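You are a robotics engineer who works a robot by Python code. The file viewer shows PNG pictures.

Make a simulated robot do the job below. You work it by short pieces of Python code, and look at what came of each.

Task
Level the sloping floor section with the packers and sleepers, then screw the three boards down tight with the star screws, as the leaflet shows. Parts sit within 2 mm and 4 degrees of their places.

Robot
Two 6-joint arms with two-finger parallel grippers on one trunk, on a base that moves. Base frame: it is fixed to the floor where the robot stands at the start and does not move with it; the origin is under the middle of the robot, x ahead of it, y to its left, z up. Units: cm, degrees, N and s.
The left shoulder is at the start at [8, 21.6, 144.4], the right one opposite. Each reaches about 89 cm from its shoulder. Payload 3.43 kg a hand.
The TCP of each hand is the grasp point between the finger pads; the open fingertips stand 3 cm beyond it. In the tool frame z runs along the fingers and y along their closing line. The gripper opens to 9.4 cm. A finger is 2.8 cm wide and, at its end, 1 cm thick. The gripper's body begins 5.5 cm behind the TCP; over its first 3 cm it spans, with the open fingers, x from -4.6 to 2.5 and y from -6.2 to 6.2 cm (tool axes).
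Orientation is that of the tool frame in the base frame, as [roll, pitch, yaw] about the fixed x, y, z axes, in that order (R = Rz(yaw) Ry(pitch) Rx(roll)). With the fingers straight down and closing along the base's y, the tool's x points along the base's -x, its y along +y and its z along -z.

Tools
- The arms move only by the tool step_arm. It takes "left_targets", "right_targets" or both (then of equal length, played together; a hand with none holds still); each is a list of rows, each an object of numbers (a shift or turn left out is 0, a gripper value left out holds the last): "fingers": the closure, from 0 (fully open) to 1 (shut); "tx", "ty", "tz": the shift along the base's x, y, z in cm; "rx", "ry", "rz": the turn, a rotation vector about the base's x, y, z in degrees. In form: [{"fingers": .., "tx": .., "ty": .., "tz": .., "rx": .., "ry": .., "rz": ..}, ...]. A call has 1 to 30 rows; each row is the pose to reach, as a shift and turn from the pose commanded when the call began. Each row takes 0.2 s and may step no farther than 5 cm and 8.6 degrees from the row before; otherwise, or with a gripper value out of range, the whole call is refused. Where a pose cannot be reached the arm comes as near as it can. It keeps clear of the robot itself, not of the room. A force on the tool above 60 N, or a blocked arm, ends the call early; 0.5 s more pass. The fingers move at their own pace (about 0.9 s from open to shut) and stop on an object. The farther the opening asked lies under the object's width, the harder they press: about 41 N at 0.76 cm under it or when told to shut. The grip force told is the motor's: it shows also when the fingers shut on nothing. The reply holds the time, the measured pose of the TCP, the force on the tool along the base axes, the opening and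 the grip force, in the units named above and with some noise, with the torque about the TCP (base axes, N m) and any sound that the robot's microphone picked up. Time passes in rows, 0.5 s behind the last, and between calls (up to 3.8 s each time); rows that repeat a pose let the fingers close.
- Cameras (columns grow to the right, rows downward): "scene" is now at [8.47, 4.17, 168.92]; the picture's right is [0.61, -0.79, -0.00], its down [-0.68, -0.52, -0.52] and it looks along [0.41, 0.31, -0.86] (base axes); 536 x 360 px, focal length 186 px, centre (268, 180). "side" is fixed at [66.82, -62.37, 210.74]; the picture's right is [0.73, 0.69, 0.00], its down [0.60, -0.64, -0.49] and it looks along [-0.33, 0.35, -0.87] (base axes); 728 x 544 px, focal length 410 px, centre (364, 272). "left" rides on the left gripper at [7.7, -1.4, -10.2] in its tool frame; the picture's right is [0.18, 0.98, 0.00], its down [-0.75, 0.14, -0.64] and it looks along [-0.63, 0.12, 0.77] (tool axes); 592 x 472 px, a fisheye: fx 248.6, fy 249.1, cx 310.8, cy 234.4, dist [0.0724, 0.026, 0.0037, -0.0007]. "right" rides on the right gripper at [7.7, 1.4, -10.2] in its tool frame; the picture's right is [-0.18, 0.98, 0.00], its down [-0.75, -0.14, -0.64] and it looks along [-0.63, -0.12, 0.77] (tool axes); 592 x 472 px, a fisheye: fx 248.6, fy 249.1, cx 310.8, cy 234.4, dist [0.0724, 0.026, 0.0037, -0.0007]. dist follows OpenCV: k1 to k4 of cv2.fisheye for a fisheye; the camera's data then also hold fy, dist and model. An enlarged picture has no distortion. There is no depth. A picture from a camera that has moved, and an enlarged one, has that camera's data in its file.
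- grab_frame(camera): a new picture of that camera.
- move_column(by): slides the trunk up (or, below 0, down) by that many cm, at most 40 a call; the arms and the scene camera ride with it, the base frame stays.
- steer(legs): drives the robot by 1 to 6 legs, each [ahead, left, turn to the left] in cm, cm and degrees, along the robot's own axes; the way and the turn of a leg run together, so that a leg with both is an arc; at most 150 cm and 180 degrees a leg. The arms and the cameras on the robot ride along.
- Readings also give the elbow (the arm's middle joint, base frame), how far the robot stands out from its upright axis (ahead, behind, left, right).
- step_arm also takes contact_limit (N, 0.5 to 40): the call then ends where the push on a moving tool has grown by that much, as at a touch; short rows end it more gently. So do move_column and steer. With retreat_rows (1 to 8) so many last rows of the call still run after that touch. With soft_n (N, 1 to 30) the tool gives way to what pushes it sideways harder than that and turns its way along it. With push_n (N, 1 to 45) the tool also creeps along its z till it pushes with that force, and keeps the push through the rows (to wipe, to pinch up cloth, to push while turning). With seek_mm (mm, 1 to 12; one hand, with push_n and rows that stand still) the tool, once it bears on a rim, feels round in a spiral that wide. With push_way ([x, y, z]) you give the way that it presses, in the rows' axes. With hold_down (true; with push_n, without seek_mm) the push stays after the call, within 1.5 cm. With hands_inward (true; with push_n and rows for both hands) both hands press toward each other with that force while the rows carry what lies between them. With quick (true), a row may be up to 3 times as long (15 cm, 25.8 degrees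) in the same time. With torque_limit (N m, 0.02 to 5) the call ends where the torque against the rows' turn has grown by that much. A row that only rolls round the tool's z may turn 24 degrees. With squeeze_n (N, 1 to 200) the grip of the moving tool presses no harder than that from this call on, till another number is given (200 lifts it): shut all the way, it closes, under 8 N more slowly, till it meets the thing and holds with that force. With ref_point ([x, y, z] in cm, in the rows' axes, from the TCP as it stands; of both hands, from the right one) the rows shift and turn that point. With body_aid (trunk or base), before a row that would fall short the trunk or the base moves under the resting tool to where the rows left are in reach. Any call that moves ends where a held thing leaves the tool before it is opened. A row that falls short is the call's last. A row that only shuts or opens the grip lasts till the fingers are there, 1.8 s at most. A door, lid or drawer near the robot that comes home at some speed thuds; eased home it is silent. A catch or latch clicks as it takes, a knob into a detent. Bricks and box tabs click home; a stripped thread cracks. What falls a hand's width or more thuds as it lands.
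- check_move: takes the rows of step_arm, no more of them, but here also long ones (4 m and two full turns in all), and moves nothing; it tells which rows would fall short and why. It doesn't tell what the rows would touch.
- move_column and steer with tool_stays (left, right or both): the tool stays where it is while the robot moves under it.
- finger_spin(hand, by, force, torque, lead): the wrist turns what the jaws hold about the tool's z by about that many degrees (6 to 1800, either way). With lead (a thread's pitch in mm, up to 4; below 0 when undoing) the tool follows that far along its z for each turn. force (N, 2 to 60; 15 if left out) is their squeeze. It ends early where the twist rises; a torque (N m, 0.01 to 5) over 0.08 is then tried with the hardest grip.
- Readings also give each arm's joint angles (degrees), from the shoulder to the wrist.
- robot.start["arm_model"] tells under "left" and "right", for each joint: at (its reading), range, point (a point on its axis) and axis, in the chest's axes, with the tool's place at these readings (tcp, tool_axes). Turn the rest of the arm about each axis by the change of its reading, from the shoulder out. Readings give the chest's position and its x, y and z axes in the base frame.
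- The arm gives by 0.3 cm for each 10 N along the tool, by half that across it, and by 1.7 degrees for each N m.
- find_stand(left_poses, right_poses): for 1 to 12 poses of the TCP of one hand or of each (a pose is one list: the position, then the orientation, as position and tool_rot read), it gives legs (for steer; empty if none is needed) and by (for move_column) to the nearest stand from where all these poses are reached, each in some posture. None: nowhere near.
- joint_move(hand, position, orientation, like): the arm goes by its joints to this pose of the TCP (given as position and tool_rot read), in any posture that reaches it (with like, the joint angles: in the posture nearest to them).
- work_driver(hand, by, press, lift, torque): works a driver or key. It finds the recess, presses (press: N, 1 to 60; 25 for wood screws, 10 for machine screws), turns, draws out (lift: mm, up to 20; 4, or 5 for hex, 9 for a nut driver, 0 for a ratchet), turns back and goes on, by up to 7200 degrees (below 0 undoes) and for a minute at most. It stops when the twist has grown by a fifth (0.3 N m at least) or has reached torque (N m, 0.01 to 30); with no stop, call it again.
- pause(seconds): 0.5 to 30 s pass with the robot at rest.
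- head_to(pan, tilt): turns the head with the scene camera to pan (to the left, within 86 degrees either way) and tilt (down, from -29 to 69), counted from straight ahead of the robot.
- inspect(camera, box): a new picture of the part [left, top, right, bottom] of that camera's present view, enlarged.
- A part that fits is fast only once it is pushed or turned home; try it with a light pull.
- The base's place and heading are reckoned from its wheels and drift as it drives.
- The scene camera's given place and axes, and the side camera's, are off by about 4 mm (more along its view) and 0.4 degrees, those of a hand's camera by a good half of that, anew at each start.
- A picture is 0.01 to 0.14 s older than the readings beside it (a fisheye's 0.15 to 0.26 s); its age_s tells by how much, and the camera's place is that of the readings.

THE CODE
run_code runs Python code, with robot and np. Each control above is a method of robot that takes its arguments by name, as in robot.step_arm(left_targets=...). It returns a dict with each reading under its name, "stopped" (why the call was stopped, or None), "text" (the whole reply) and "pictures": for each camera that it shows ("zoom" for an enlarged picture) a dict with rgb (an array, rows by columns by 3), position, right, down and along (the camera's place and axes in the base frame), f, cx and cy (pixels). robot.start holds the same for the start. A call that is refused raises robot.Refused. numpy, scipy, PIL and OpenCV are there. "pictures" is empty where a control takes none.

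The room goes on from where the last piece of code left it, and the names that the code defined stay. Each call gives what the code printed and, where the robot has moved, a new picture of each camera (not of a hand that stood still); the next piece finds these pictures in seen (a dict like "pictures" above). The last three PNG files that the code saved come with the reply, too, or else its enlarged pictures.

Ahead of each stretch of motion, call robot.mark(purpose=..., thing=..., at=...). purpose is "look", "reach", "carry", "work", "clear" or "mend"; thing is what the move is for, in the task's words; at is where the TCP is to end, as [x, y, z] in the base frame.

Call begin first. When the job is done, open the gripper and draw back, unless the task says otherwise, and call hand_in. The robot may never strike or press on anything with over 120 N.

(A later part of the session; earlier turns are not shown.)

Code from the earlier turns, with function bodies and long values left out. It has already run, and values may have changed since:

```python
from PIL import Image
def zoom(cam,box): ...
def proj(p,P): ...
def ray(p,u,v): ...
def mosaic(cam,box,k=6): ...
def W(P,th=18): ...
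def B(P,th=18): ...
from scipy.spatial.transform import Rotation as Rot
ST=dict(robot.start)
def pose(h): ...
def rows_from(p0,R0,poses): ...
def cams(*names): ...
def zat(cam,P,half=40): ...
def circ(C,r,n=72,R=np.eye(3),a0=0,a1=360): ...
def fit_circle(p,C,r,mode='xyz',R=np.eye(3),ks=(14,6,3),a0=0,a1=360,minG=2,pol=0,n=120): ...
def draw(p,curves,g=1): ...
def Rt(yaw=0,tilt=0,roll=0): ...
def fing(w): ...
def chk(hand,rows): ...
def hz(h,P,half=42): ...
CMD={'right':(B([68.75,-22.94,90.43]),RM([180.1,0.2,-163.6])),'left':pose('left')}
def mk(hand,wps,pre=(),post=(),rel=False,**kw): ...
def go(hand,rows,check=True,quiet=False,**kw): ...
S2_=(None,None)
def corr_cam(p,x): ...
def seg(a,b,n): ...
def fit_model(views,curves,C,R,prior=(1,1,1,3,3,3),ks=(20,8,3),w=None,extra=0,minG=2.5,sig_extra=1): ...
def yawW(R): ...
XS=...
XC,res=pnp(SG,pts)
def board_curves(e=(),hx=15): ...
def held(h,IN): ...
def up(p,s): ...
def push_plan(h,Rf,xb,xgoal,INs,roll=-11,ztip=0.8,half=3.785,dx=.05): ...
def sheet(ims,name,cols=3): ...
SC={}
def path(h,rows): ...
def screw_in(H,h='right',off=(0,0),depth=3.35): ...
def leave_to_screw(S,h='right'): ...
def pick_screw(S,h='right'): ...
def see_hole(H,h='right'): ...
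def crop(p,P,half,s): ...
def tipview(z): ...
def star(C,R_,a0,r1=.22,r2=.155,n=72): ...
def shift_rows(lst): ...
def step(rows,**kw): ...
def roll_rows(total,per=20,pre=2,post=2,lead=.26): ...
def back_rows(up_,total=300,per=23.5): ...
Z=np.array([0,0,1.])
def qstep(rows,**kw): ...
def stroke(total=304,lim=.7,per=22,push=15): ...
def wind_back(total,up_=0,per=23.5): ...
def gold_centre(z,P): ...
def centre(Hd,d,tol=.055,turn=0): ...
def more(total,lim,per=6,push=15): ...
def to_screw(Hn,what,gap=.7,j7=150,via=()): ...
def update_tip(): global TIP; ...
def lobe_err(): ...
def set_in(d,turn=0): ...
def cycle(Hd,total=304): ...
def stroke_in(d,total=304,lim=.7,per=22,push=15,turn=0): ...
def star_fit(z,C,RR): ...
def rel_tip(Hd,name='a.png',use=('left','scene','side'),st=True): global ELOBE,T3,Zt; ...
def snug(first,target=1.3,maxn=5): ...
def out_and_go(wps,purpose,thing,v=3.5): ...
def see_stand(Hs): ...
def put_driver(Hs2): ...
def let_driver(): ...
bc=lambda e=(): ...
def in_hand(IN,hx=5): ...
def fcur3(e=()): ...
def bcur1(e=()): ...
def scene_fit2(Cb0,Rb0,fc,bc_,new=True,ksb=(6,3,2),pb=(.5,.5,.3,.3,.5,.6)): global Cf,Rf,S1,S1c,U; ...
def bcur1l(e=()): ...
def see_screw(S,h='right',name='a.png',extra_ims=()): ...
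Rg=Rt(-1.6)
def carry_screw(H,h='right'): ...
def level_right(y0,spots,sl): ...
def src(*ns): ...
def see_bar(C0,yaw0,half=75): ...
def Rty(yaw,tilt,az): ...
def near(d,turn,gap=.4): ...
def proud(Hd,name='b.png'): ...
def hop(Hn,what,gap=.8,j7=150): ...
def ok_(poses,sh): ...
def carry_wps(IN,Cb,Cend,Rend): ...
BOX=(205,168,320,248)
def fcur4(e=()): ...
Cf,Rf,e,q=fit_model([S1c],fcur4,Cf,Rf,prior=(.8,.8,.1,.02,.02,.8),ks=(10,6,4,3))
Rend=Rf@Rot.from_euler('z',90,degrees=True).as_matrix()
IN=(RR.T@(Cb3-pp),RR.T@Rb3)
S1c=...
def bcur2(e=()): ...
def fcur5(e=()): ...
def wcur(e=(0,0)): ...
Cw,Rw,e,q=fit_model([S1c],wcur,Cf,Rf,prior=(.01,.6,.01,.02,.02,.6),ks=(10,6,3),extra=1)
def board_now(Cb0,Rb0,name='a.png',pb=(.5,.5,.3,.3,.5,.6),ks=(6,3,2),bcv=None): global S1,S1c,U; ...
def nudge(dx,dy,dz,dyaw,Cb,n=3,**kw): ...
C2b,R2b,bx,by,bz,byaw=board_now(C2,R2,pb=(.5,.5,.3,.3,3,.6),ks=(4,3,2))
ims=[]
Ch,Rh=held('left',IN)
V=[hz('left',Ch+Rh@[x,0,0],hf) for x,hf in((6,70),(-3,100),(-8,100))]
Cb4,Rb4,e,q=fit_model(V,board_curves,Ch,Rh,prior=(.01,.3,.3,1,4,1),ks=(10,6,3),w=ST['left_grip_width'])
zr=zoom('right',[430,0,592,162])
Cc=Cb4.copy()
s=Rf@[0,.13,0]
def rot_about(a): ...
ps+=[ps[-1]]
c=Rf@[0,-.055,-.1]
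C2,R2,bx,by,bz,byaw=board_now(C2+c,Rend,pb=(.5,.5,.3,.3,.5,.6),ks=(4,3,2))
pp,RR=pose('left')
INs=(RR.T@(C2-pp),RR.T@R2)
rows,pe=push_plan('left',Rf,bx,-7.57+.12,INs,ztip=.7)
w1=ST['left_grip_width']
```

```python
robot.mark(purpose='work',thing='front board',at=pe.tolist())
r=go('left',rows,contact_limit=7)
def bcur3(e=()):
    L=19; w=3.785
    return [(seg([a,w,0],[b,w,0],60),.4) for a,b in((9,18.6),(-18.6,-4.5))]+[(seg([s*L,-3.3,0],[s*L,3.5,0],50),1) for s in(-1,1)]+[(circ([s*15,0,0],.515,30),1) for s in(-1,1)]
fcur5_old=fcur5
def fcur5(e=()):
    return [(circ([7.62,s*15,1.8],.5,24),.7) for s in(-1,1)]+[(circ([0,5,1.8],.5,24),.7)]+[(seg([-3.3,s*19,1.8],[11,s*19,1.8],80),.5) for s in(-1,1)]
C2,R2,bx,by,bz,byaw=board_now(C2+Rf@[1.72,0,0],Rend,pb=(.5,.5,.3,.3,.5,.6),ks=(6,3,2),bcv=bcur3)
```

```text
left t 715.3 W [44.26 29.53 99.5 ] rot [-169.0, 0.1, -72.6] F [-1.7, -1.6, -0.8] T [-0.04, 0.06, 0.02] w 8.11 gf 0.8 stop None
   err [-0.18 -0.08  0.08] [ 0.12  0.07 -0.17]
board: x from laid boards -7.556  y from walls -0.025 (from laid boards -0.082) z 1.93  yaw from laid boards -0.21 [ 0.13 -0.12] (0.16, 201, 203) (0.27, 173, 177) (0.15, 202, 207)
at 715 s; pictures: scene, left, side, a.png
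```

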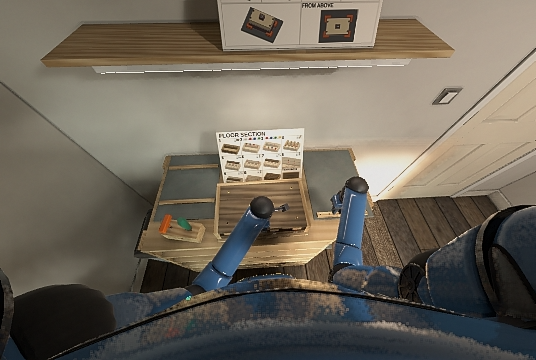

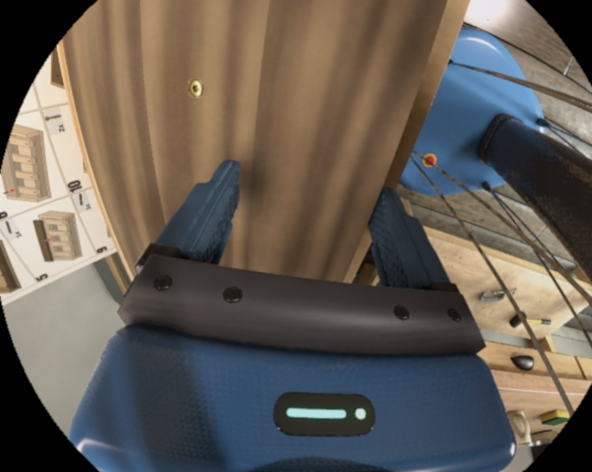

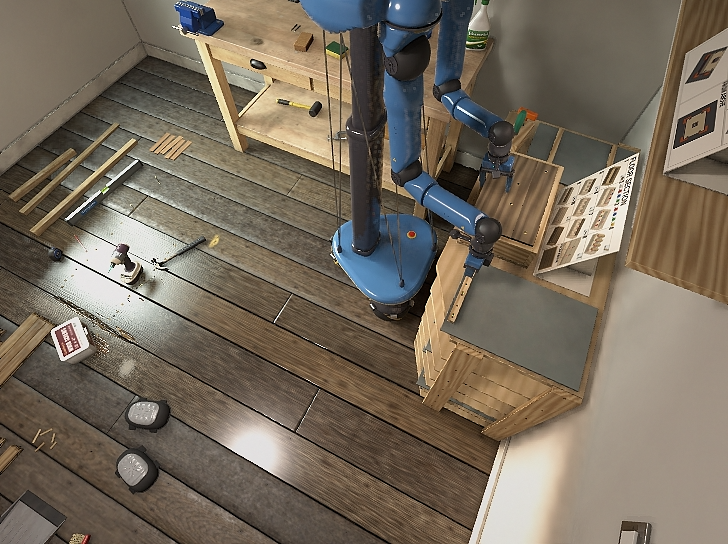

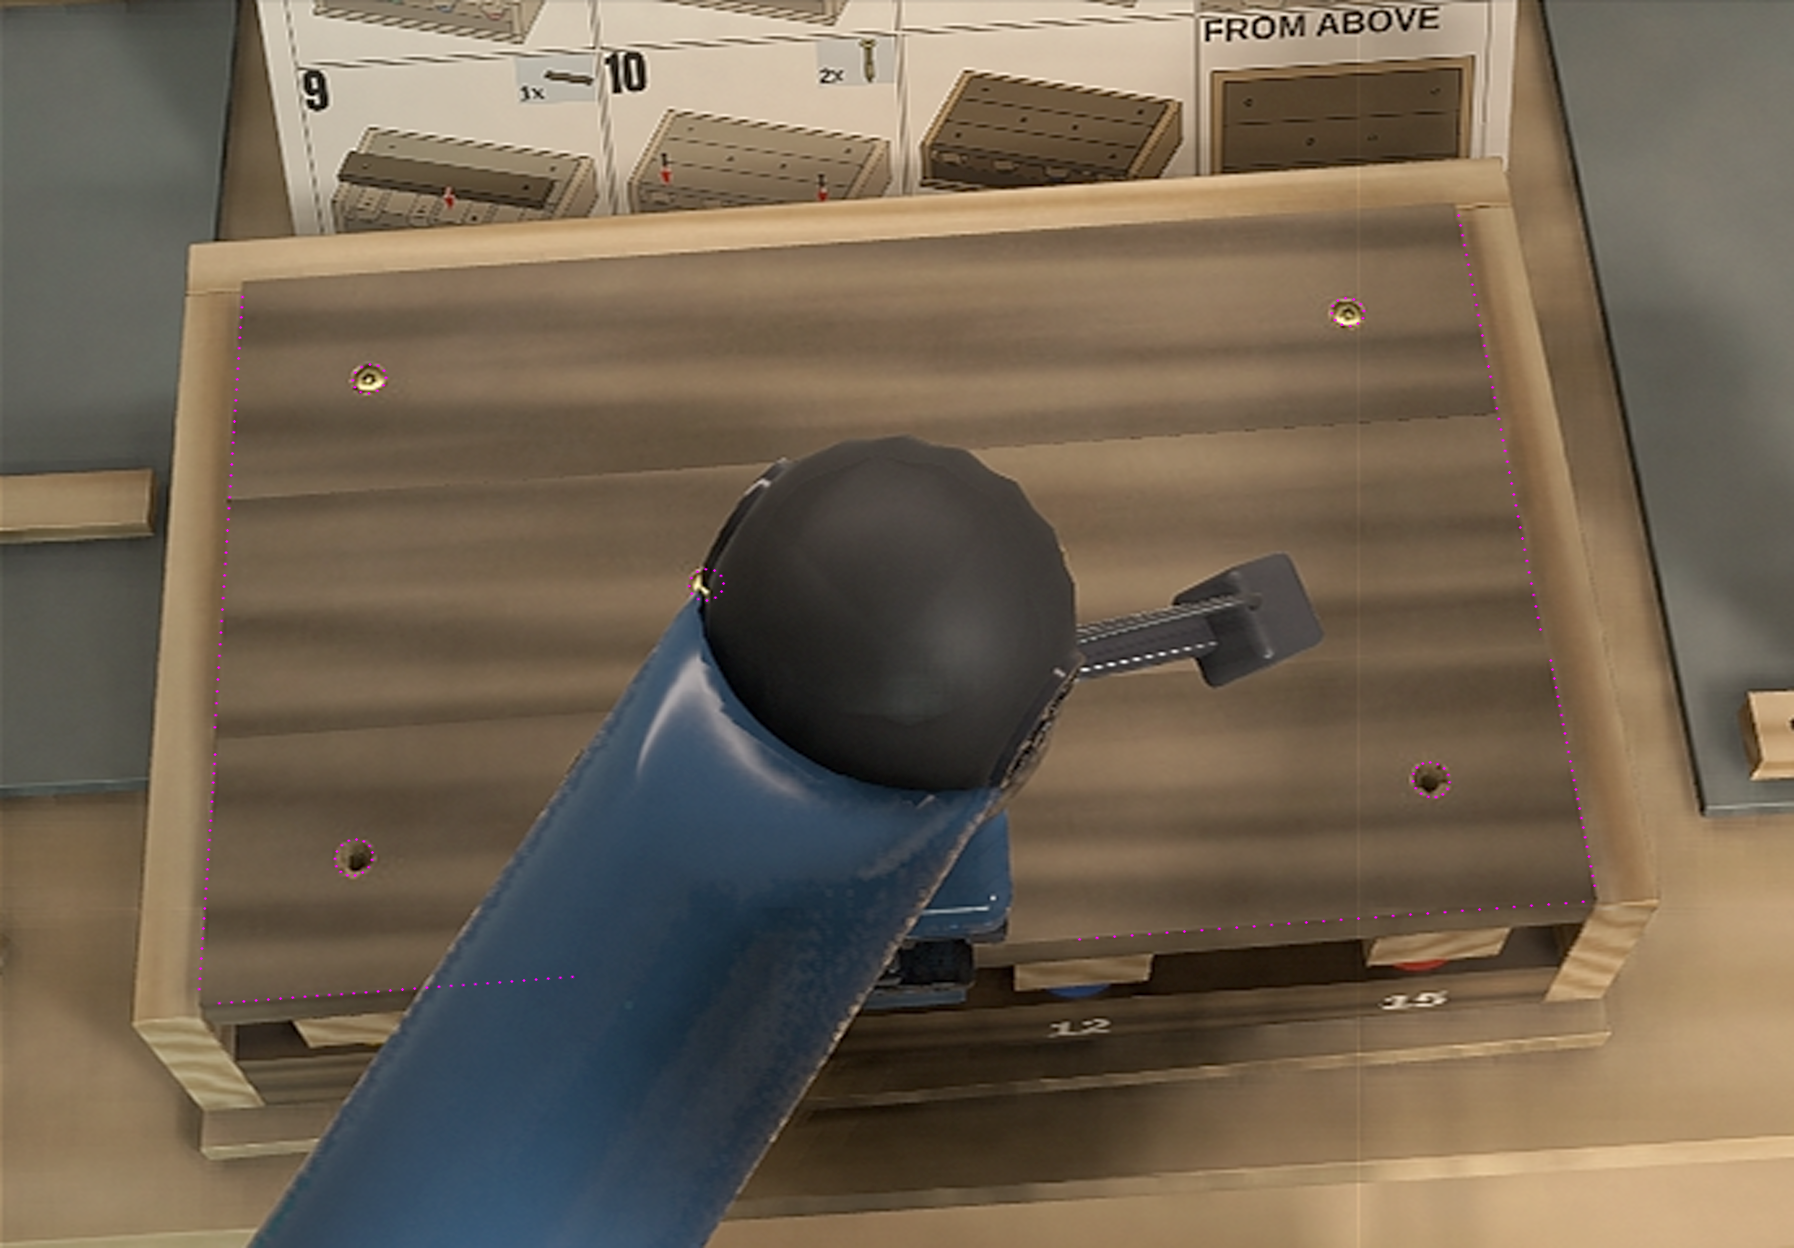

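```python
for s_ in(1,-1): print('hole in frame',Rf.T@(C2+R2@[s_*15,0,-1.8]-Cf))
pp,RR=CMD['left']
Pw=B([46.3,69.95,103.6])
robot.mark(purpose='clear',thing='front board',at=(pp+Z*3).tolist())
wps=[(pp+Rf@[-.45,0,0],RR,.2),(pp+Rf@[-.5,0,2.6],RR,1.2),(B([50,42,102.9]),Rt(55,0,-3),5,6),(B([54,56,103.4]),Rt(20,3),5,4.6),(B([53.5,68,103.8]),Rt(-8,4),3,4.6),(Pw,Rt(-12.2,2),0,4.6)]
rows=mk('left',wps,v=4,w=8,acc=1.0); print(len(rows),chk('left',rows))
print(min(np.hypot(*(W(p_)[:2]-[44.3,60.9])) for p_,_ in path('left',rows)))
r=go('left',rows)
S=SC['s4']; pr,Rr=CMD['right']
robot.mark(purpose='reach',thing='star screw',at=(S+[0,0,1.8]).tolist())
r=go('right',mk('right',[(S+[0,0,5.2],Rg)],v=3,acc=1.3,post=S2_))
S=see_screw(S)
S1=mosaic('scene',list(BOX)); S1c=corr_cam(S1,XC); Image.fromarray(up(S1c,2.6)['rgb']).save('b.png')
```

```text
hole in frame [-7.52 15.    0.15]
hole in frame [ -7.6  -15.     0.12]
19 every row is in reach
9.258212820186873
left t 719.4 W [ 46.42  69.86 103.6 ] rot [180.0, 2.0, -174.3] F [0.6, -0.5, -0.7] T [-0.05, -0.06, 0.03] w 4.61 gf 0.0 stop None
   err [ 0.12 -0.09  0.  ] [ 0.  -0.  -0.1]
right t 720.9 W [ 47.73 -12.1   95.59] rot [179.8, -0.1, -163.5] F [0.0, -0.2, 0.5] T [-0.03, -0.02, 0.04] w 1.8 gf 0.0 stop None
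   err [-0.13  0.09  0.04] [0.2  0.09 0.1 ]
head [ 47.72 -12.18  90.35] (0.2, 99)
at 721 s; pictures: scene, right, left, side, a.png, b.png
```

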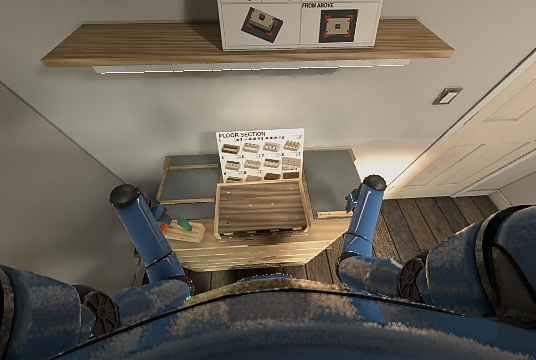

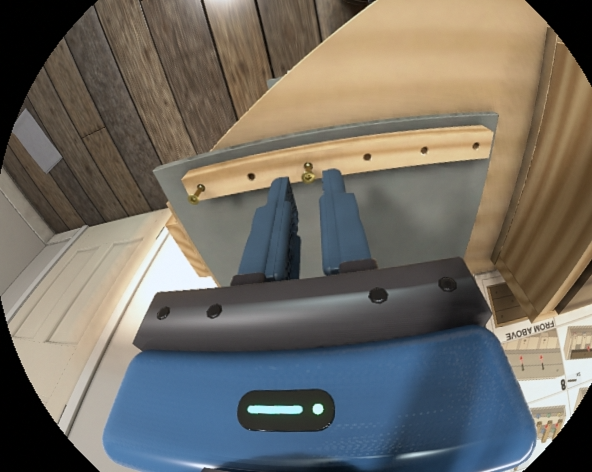

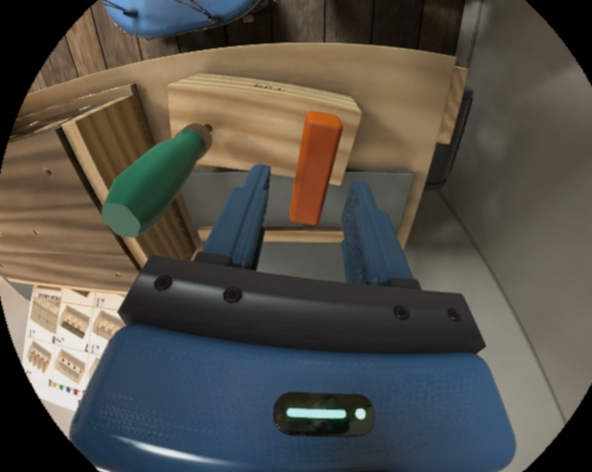

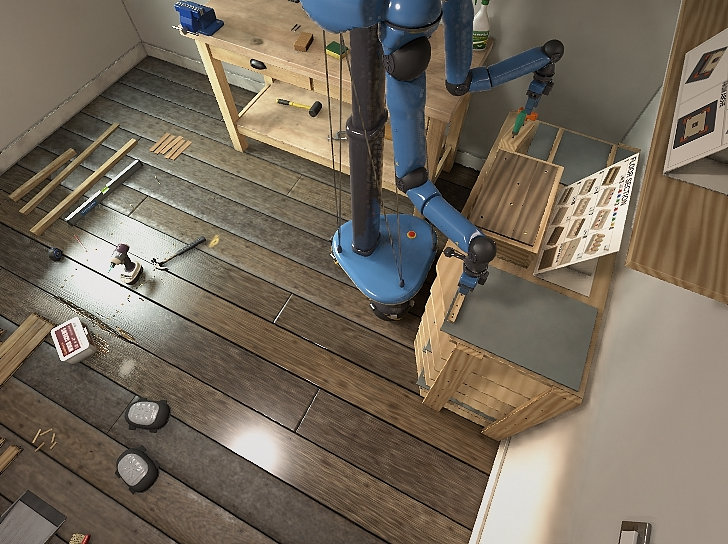

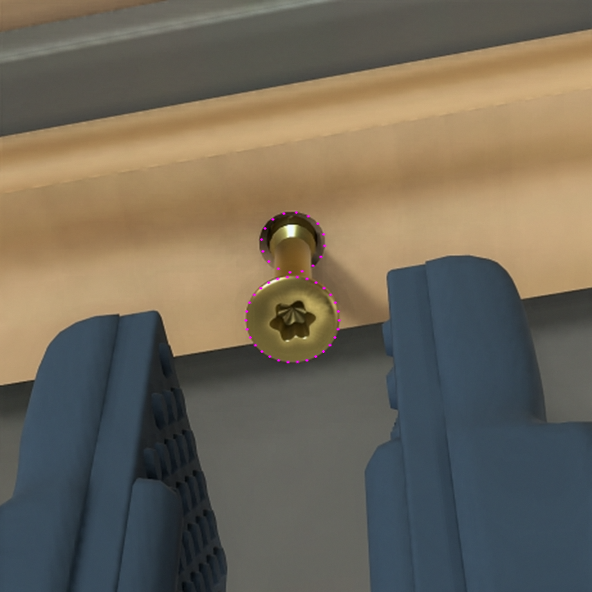

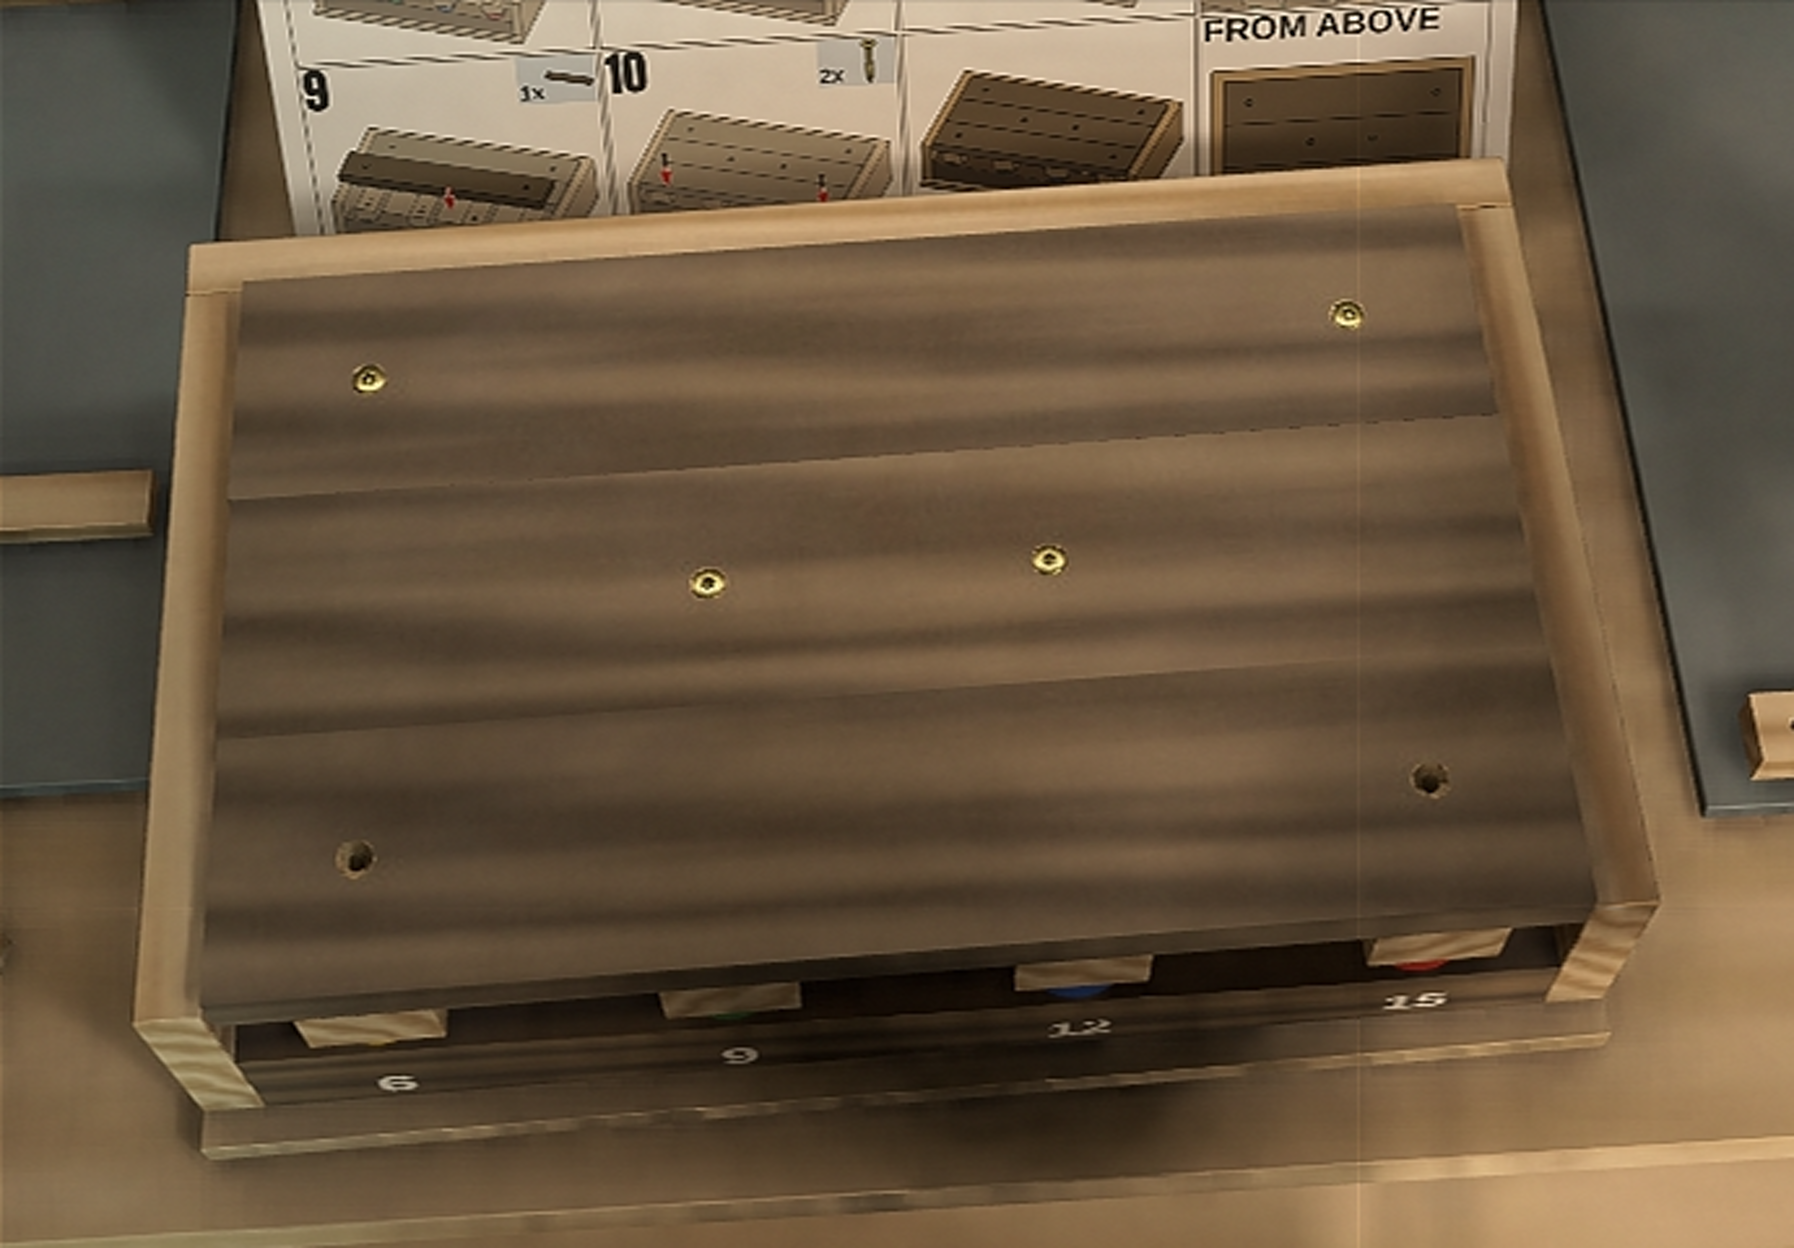

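```python
HLf=C2+R2@[15,0,0]; HLf[2]=96.68; HRf=C2+R2@[-15,0,0]; HRf[2]=96.72
print(W(HLf),W(HRf))
pick_screw(S)
carry_screw(HLf)
HLf2=see_hole(HLf)
```

```text
[44.67 44.49 96.68] [44.31 14.49 96.72]
right t 722.7 W [ 47.86 -12.12  92.05] rot [179.7, -0.1, -163.5] F [-0.7, -0.2, -0.1] T [0.01, -0.01, 0.03] w 1.8 gf 0.0 stop None
   err [-0.    0.14 -0.06] [0.51 0.19 0.2 ]
right t 724.0 W [ 47.84 -12.1   92.09] rot [-179.8, -0.1, -163.5] F [-0.4, -0.1, 0.5] T [0.02, 0.0, 0.03] w 0.79 gf 26.1 stop None
   err [-0.01  0.17 -0.02] [0.01 0.2  0.2 ]
tip clearance 0.88
right t 728.5 W [ 44.72  44.57 102.88] rot [179.9, 0.4, -163.4] F [1.2, -0.8, -0.2] T [-0.02, 0.05, 0.01] w 0.79 gf 25.6 stop None
   err [ 0.05  0.08 -0.  ] [ 0.09 -0.4   0.2 ]
hole [44.77 44.59 96.68] (0.27, 67) from tcp [ 0.05  0.02 -6.2 ]
at 729 s; pictures: scene, right, side, a.png
```

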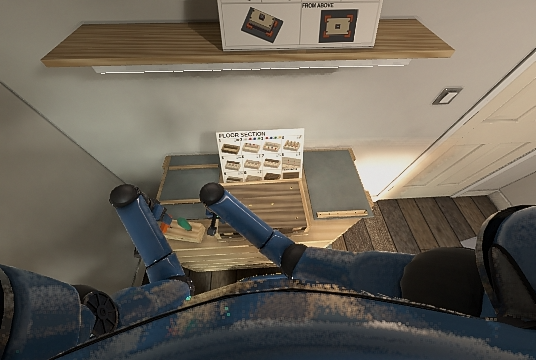

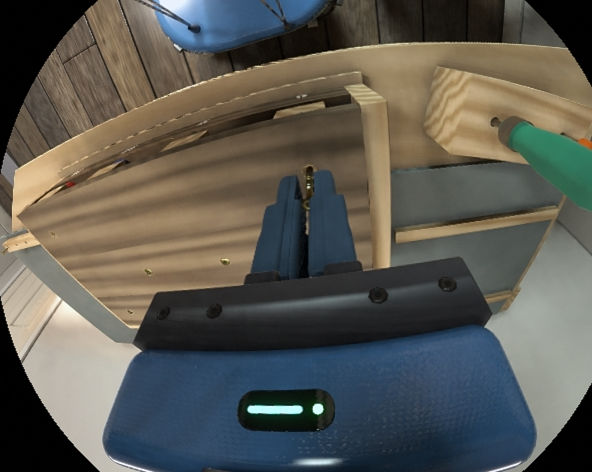

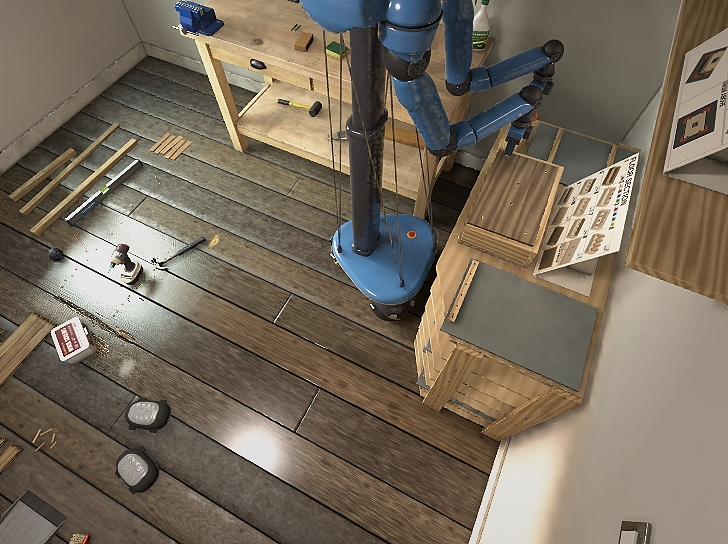

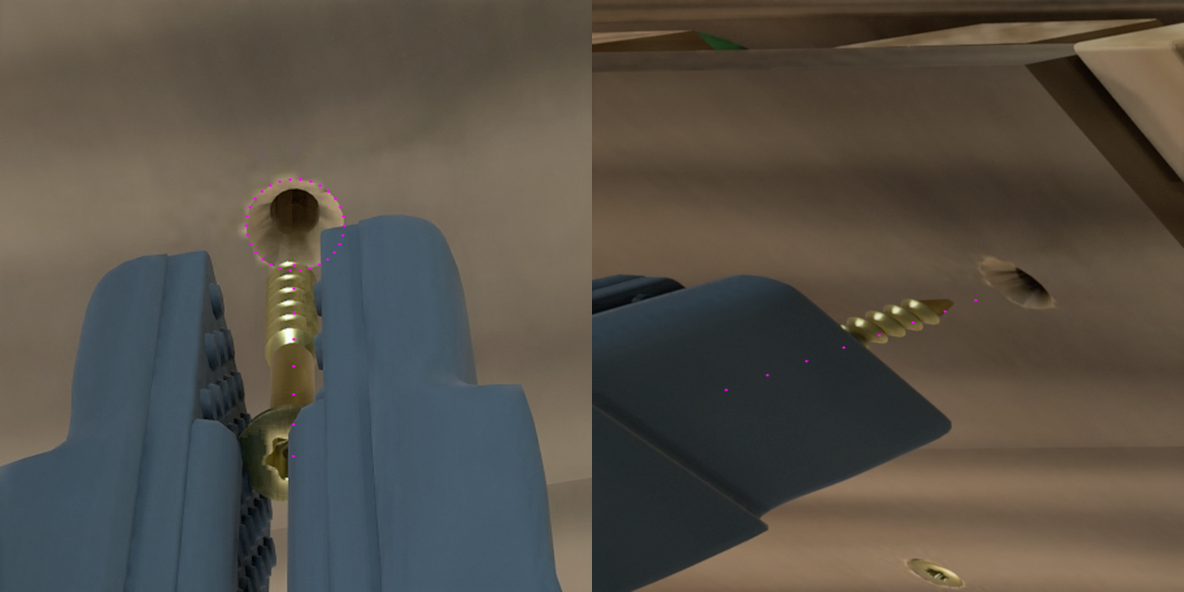

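```python
pp,RR=pose('right')
zr=hz('right',pp+RR@[0,0,4.5],42); zl=hz('left',pp+RR@[0,0,4.5],30)
zl2=hz('left',pp+RR@[0,0,5.3],14)
Hl,_,q=fit_circle(zl2,HLf2,.515,mode='xy',ks=(25,12,6,4),minG=1.0); print('hole by left cam',W(Hl),q)
Image.fromarray(draw(zl2,[circ(Hl,.515,30)],.8)).save('a.png')
```

```text
hole by left cam [44.82 44.28 96.68] (0.66, 63)
at 729 s; pictures: a.png
```

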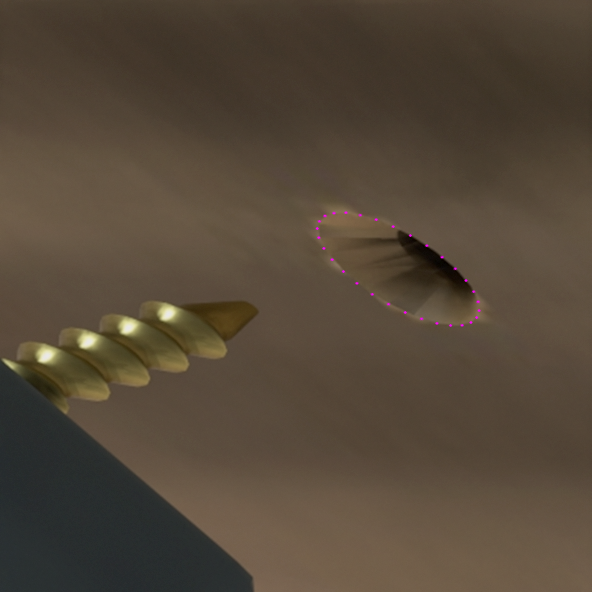

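```python
zs_=dict(zl2); zs_['position']=zl2['position']+(HLf2-Hl); zs_.pop('_f',None)
def on_plane(z,u,v,P,n):
    d=ray(z,u,v); return z['position']+d*((P-z['position'])@n)/(d@n)
ny=RR[:,1]
tipL=on_plane(zs_,252,307,pp+RR@[0,0,5.2],ny); midL=on_plane(zs_,62,371,pp+RR@[0,0,4],ny)
print('tip in tool',RR.T@(tipL-pp),'mid',RR.T@(midL-pp),'tip-hole',W(tipL-HLf2))
print('by right cam: thread at (292,290)',RR.T@(on_plane(zr,292,290,pp+RR@[0,0,4.6],RR[:,0])-pp), proj(zr,np.array([pp+RR@[0,0,k] for k in(4,4.5,5,5.2)])))
Image.fromarray(crop(zr,pp+RR@[0,0,4.5],110,2.7)['rgb']).save('a.png')
```

```text
tip in tool [0.1  0.   5.18] mid [ 0.11 -0.    3.91] tip-hole [-0.11 -0.01  1.02]
by right cam: thread at (292,290) [ 0.   -0.02  4.78] [[293.96 328.63]
 [294.08 303.33]
 [294.2  279.2 ]
 [294.24 269.86]]
at 729 s; pictures: a.png
```

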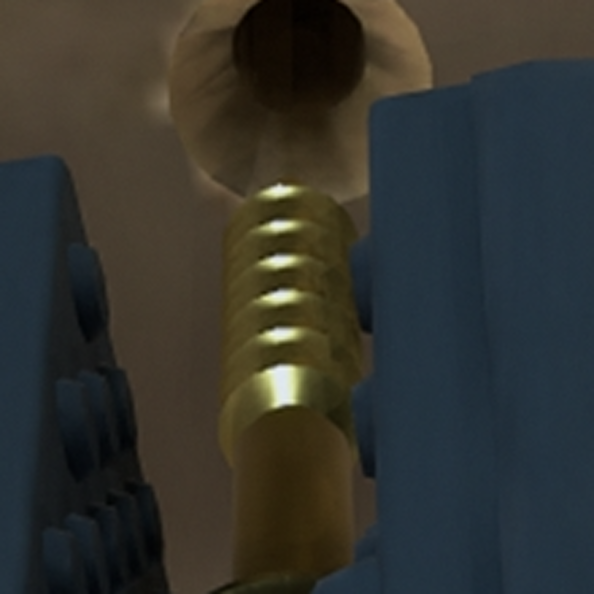

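```python
r=screw_in(HLf2,off=(.09,-.02))
pp,RR=pose('right'); zl=hz('left',HLf2+Z*.8,22); zr=hz('right',HLf2+Z*.8,42); sheet([zl['rgb'],zr['rgb']],'a.png')
```

```text
right t 730.5 W [44.79 44.56 99.69] rot [179.9, 0.4, -163.4] F [0.6, -0.6, 0.2] T [-0.02, 0.03, 0.0] w 0.79 gf 25.3 stop None
   err [0.02 0.04 0.04] [ 0.09 -0.4   0.2 ]
fingertips over board 0.1599999999999966 tip depth 2.190000000000012 xy off [ 0.02 -0.03]
at 731 s; pictures: scene, right, side, a.png
```

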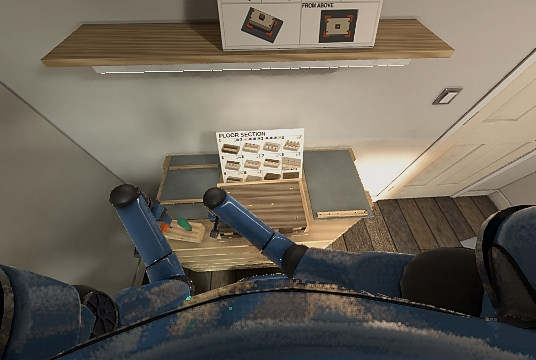

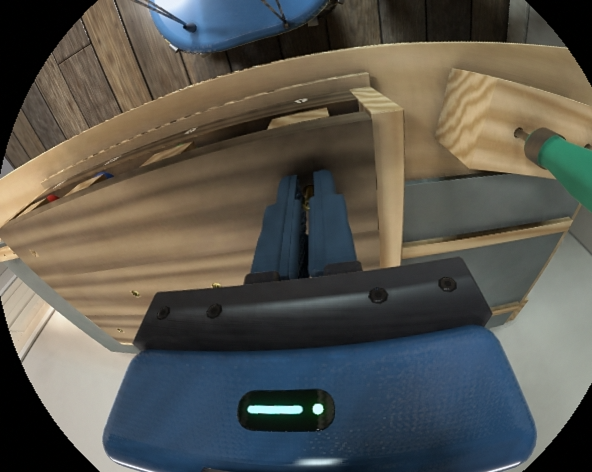

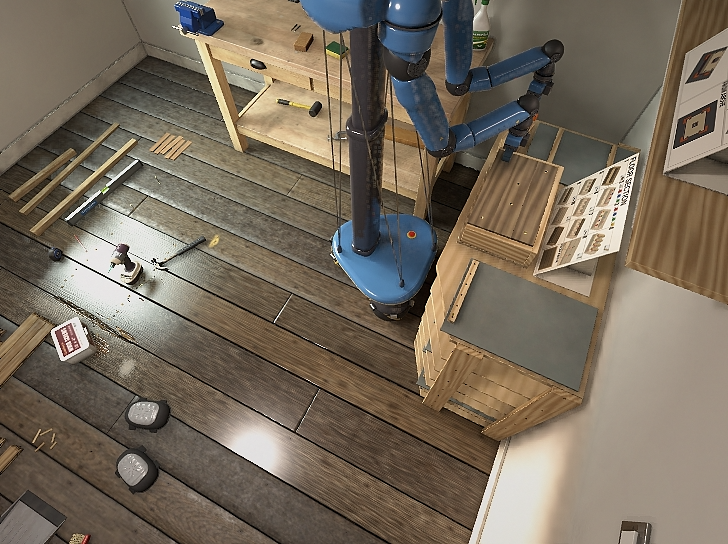

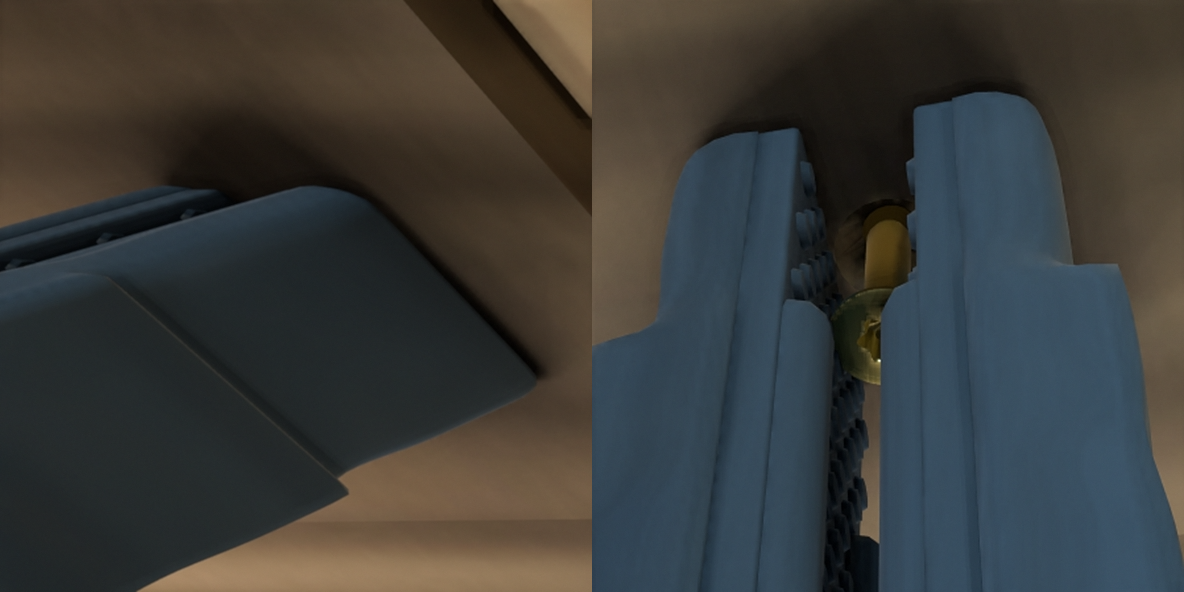

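```python
S6=B([47.48,-21.12,90.35])
r=leave_to_screw(S6)
cams('scene','side')
a=crop(corr_cam(zat('scene',HLf2,20),XC),HLf2+Z*.6,45,6.6); b=crop(corr_cam(zat('side',HLf2,25),XS),HLf2+Z*.6,75,4)
S6=see_screw(S6,extra_ims=(a['rgb'],b['rgb']))
```

```text
right t 736.0 W [ 47.36 -21.25  95.51] rot [179.9, -0.3, -163.9] F [0.3, 0.3, -0.3] T [0.01, 0.0, 0.04] w 1.78 gf 0.1 stop None
   err [-0.12 -0.13 -0.04] [ 0.11  0.3  -0.3 ]
head [ 47.38 -20.89  90.35] (0.16, 96)
at 736 s; pictures: scene, right, side, a.png
```

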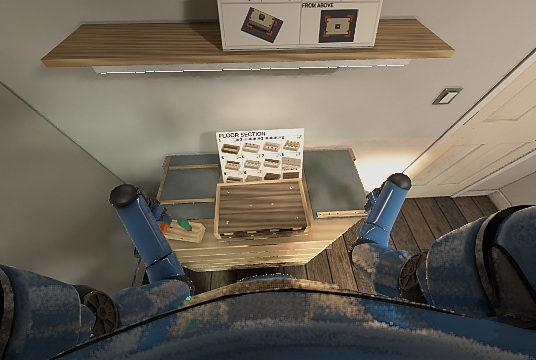

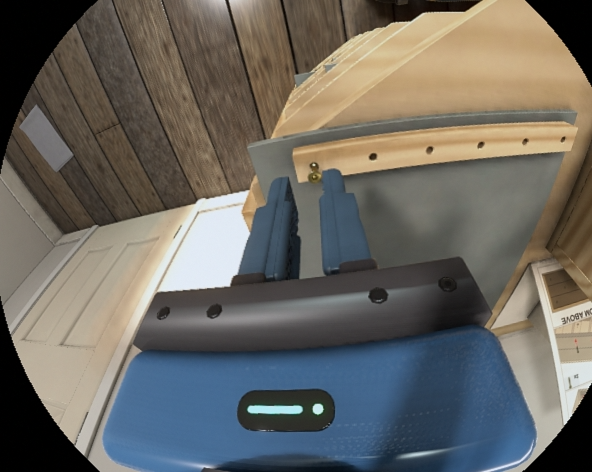

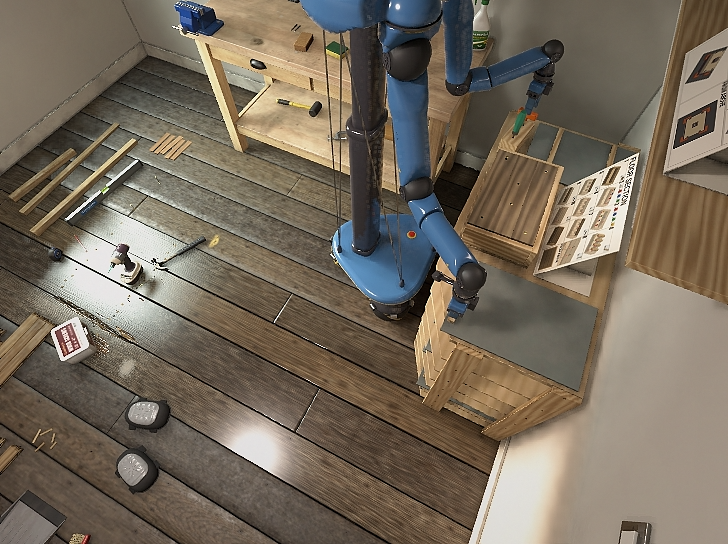

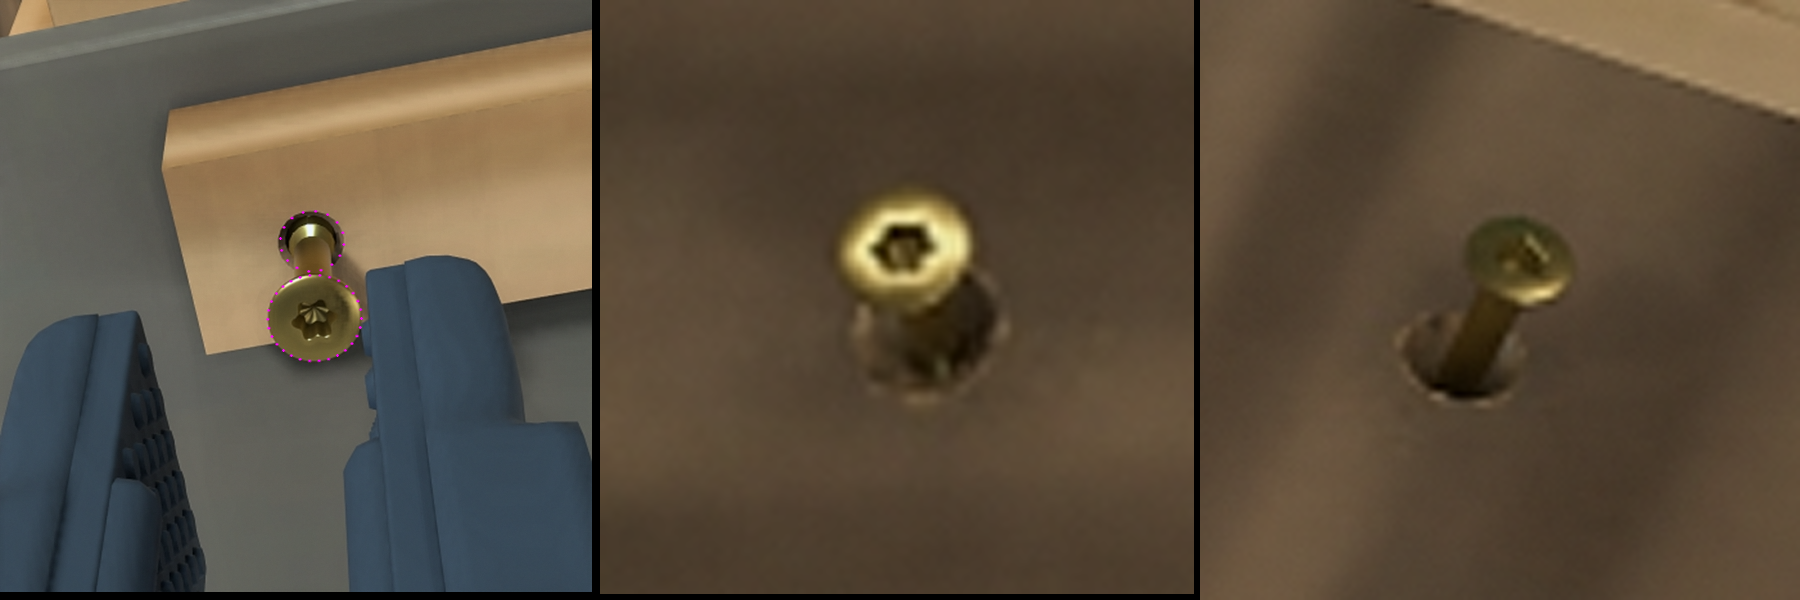

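```python
pick_screw(S6)
carry_screw(HRf)
HRf2=see_hole(HRf)
```

```text
right t 737.8 W [ 47.53 -20.89  92.17] rot [-179.9, 0.1, -163.7] F [0.7, -0.2, 1.1] T [0.0, -0.01, 0.01] w 1.78 gf 0.1 stop None
   err [ 0.03 -0.13 -0.02] [ 0.01  0.2  -0.4 ]
right t 739.1 W [ 47.52 -20.89  92.2 ] rot [-179.9, 0.0, -163.7] F [-0.4, -0.4, 0.4] T [-0.01, 0.02, 0.02] w 0.8 gf 25.2 stop None
   err [ 0.02 -0.12  0.01] [ 0.01  0.3  -0.4 ]
tip clearance 0.92
right t 742.4 W [ 44.35  14.4  102.97] rot [-179.8, 0.1, -163.7] F [0.1, -0.8, 0.2] T [0.01, 0.04, 0.0] w 0.8 gf 25.1 stop None
   err [ 0.04 -0.09  0.05] [-0.2  -0.09 -0.1 ]
hole [44.54 14.52 96.72] (0.6, 49) from tcp [ 0.19  0.12 -6.25]
at 742 s; pictures: scene, right, side, a.png
```

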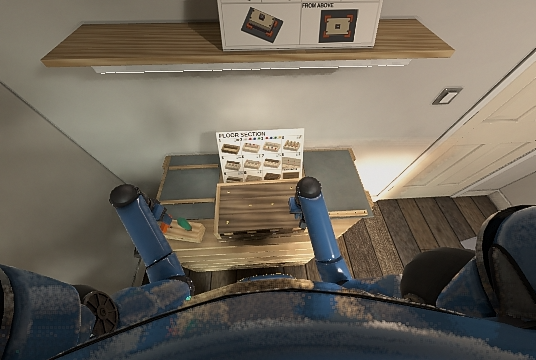

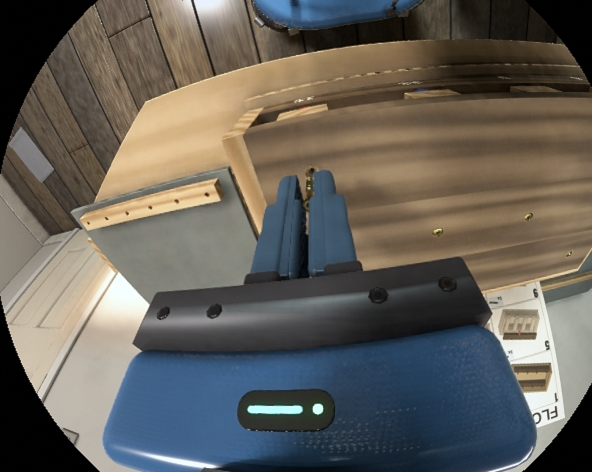

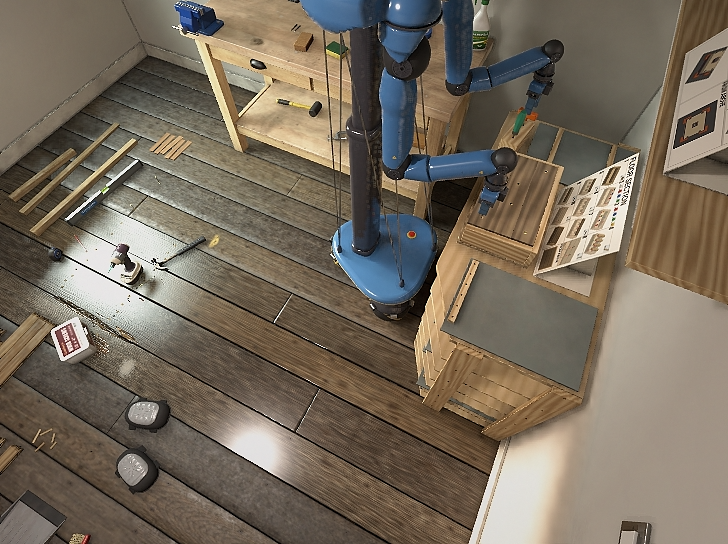

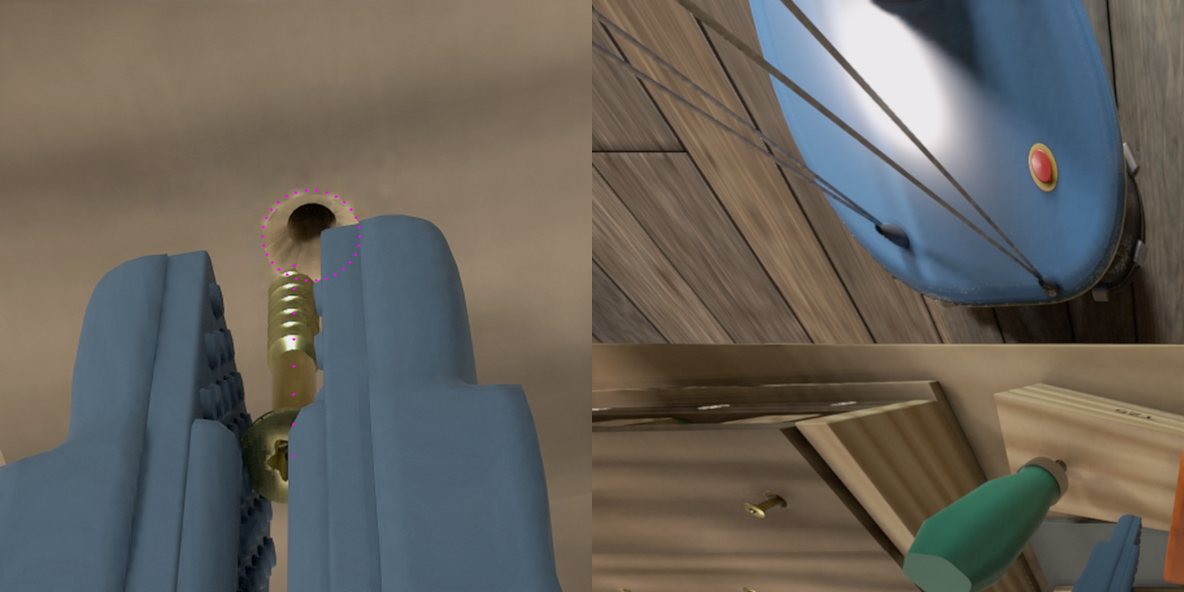

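```python
cams('side'); pp,RR=pose('right')
b=crop(corr_cam(zat('side',HRf2,25),XS),HRf2+Z*.7,75,4)
Hb,_,q=fit_circle(b,HRf2,.515,mode='xy',ks=(25,12,6,4),minG=.6); print(W(Hb),q)
Image.fromarray(draw(b,[circ(Hb,.515,24),seg(pp+RR@[0,0,3]+Hb-HRf2,pp+RR@[0,0,5.2]+Hb-HRf2,6)],.8)).save('a.png')
```

```text
[44.39 14.51 96.72] (1.17, 44)
at 742 s; pictures: a.png
```

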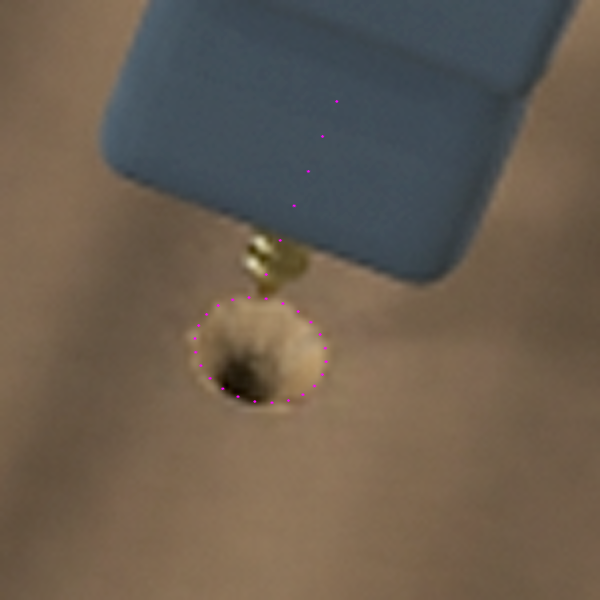

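```python
r=screw_in(HRf2,off=(0.0,-.02))
zr=hz('right',HRf2+Z*.8,42); Image.fromarray(zr['rgb']).save('a.png')
```

```text
right t 744.0 W [ 44.47  14.73 101.32] rot [-179.9, 0.0, -163.7] F [-0.5, -1.1, 0.9] T [-0.02, 0.01, -0.02] w 0.8 gf 25.2 stop stopped in row 6 (right hand): the force on the tool changed by as much as was asked; the commanded pose now lies on the row's line, as far along as the tool got
   err [0. 0. 0.] [0. 0. 0.]
  | stopped in row 6 (right hand): the force on the tool changed by as much as was asked; the commanded pose now lies on the row's line, as far along as the tool got
fingertips over board 1.75 tip depth 0.6000000000000085 xy off [-0.07  0.21]
at 744 s; pictures: scene, right, side, a.png
```

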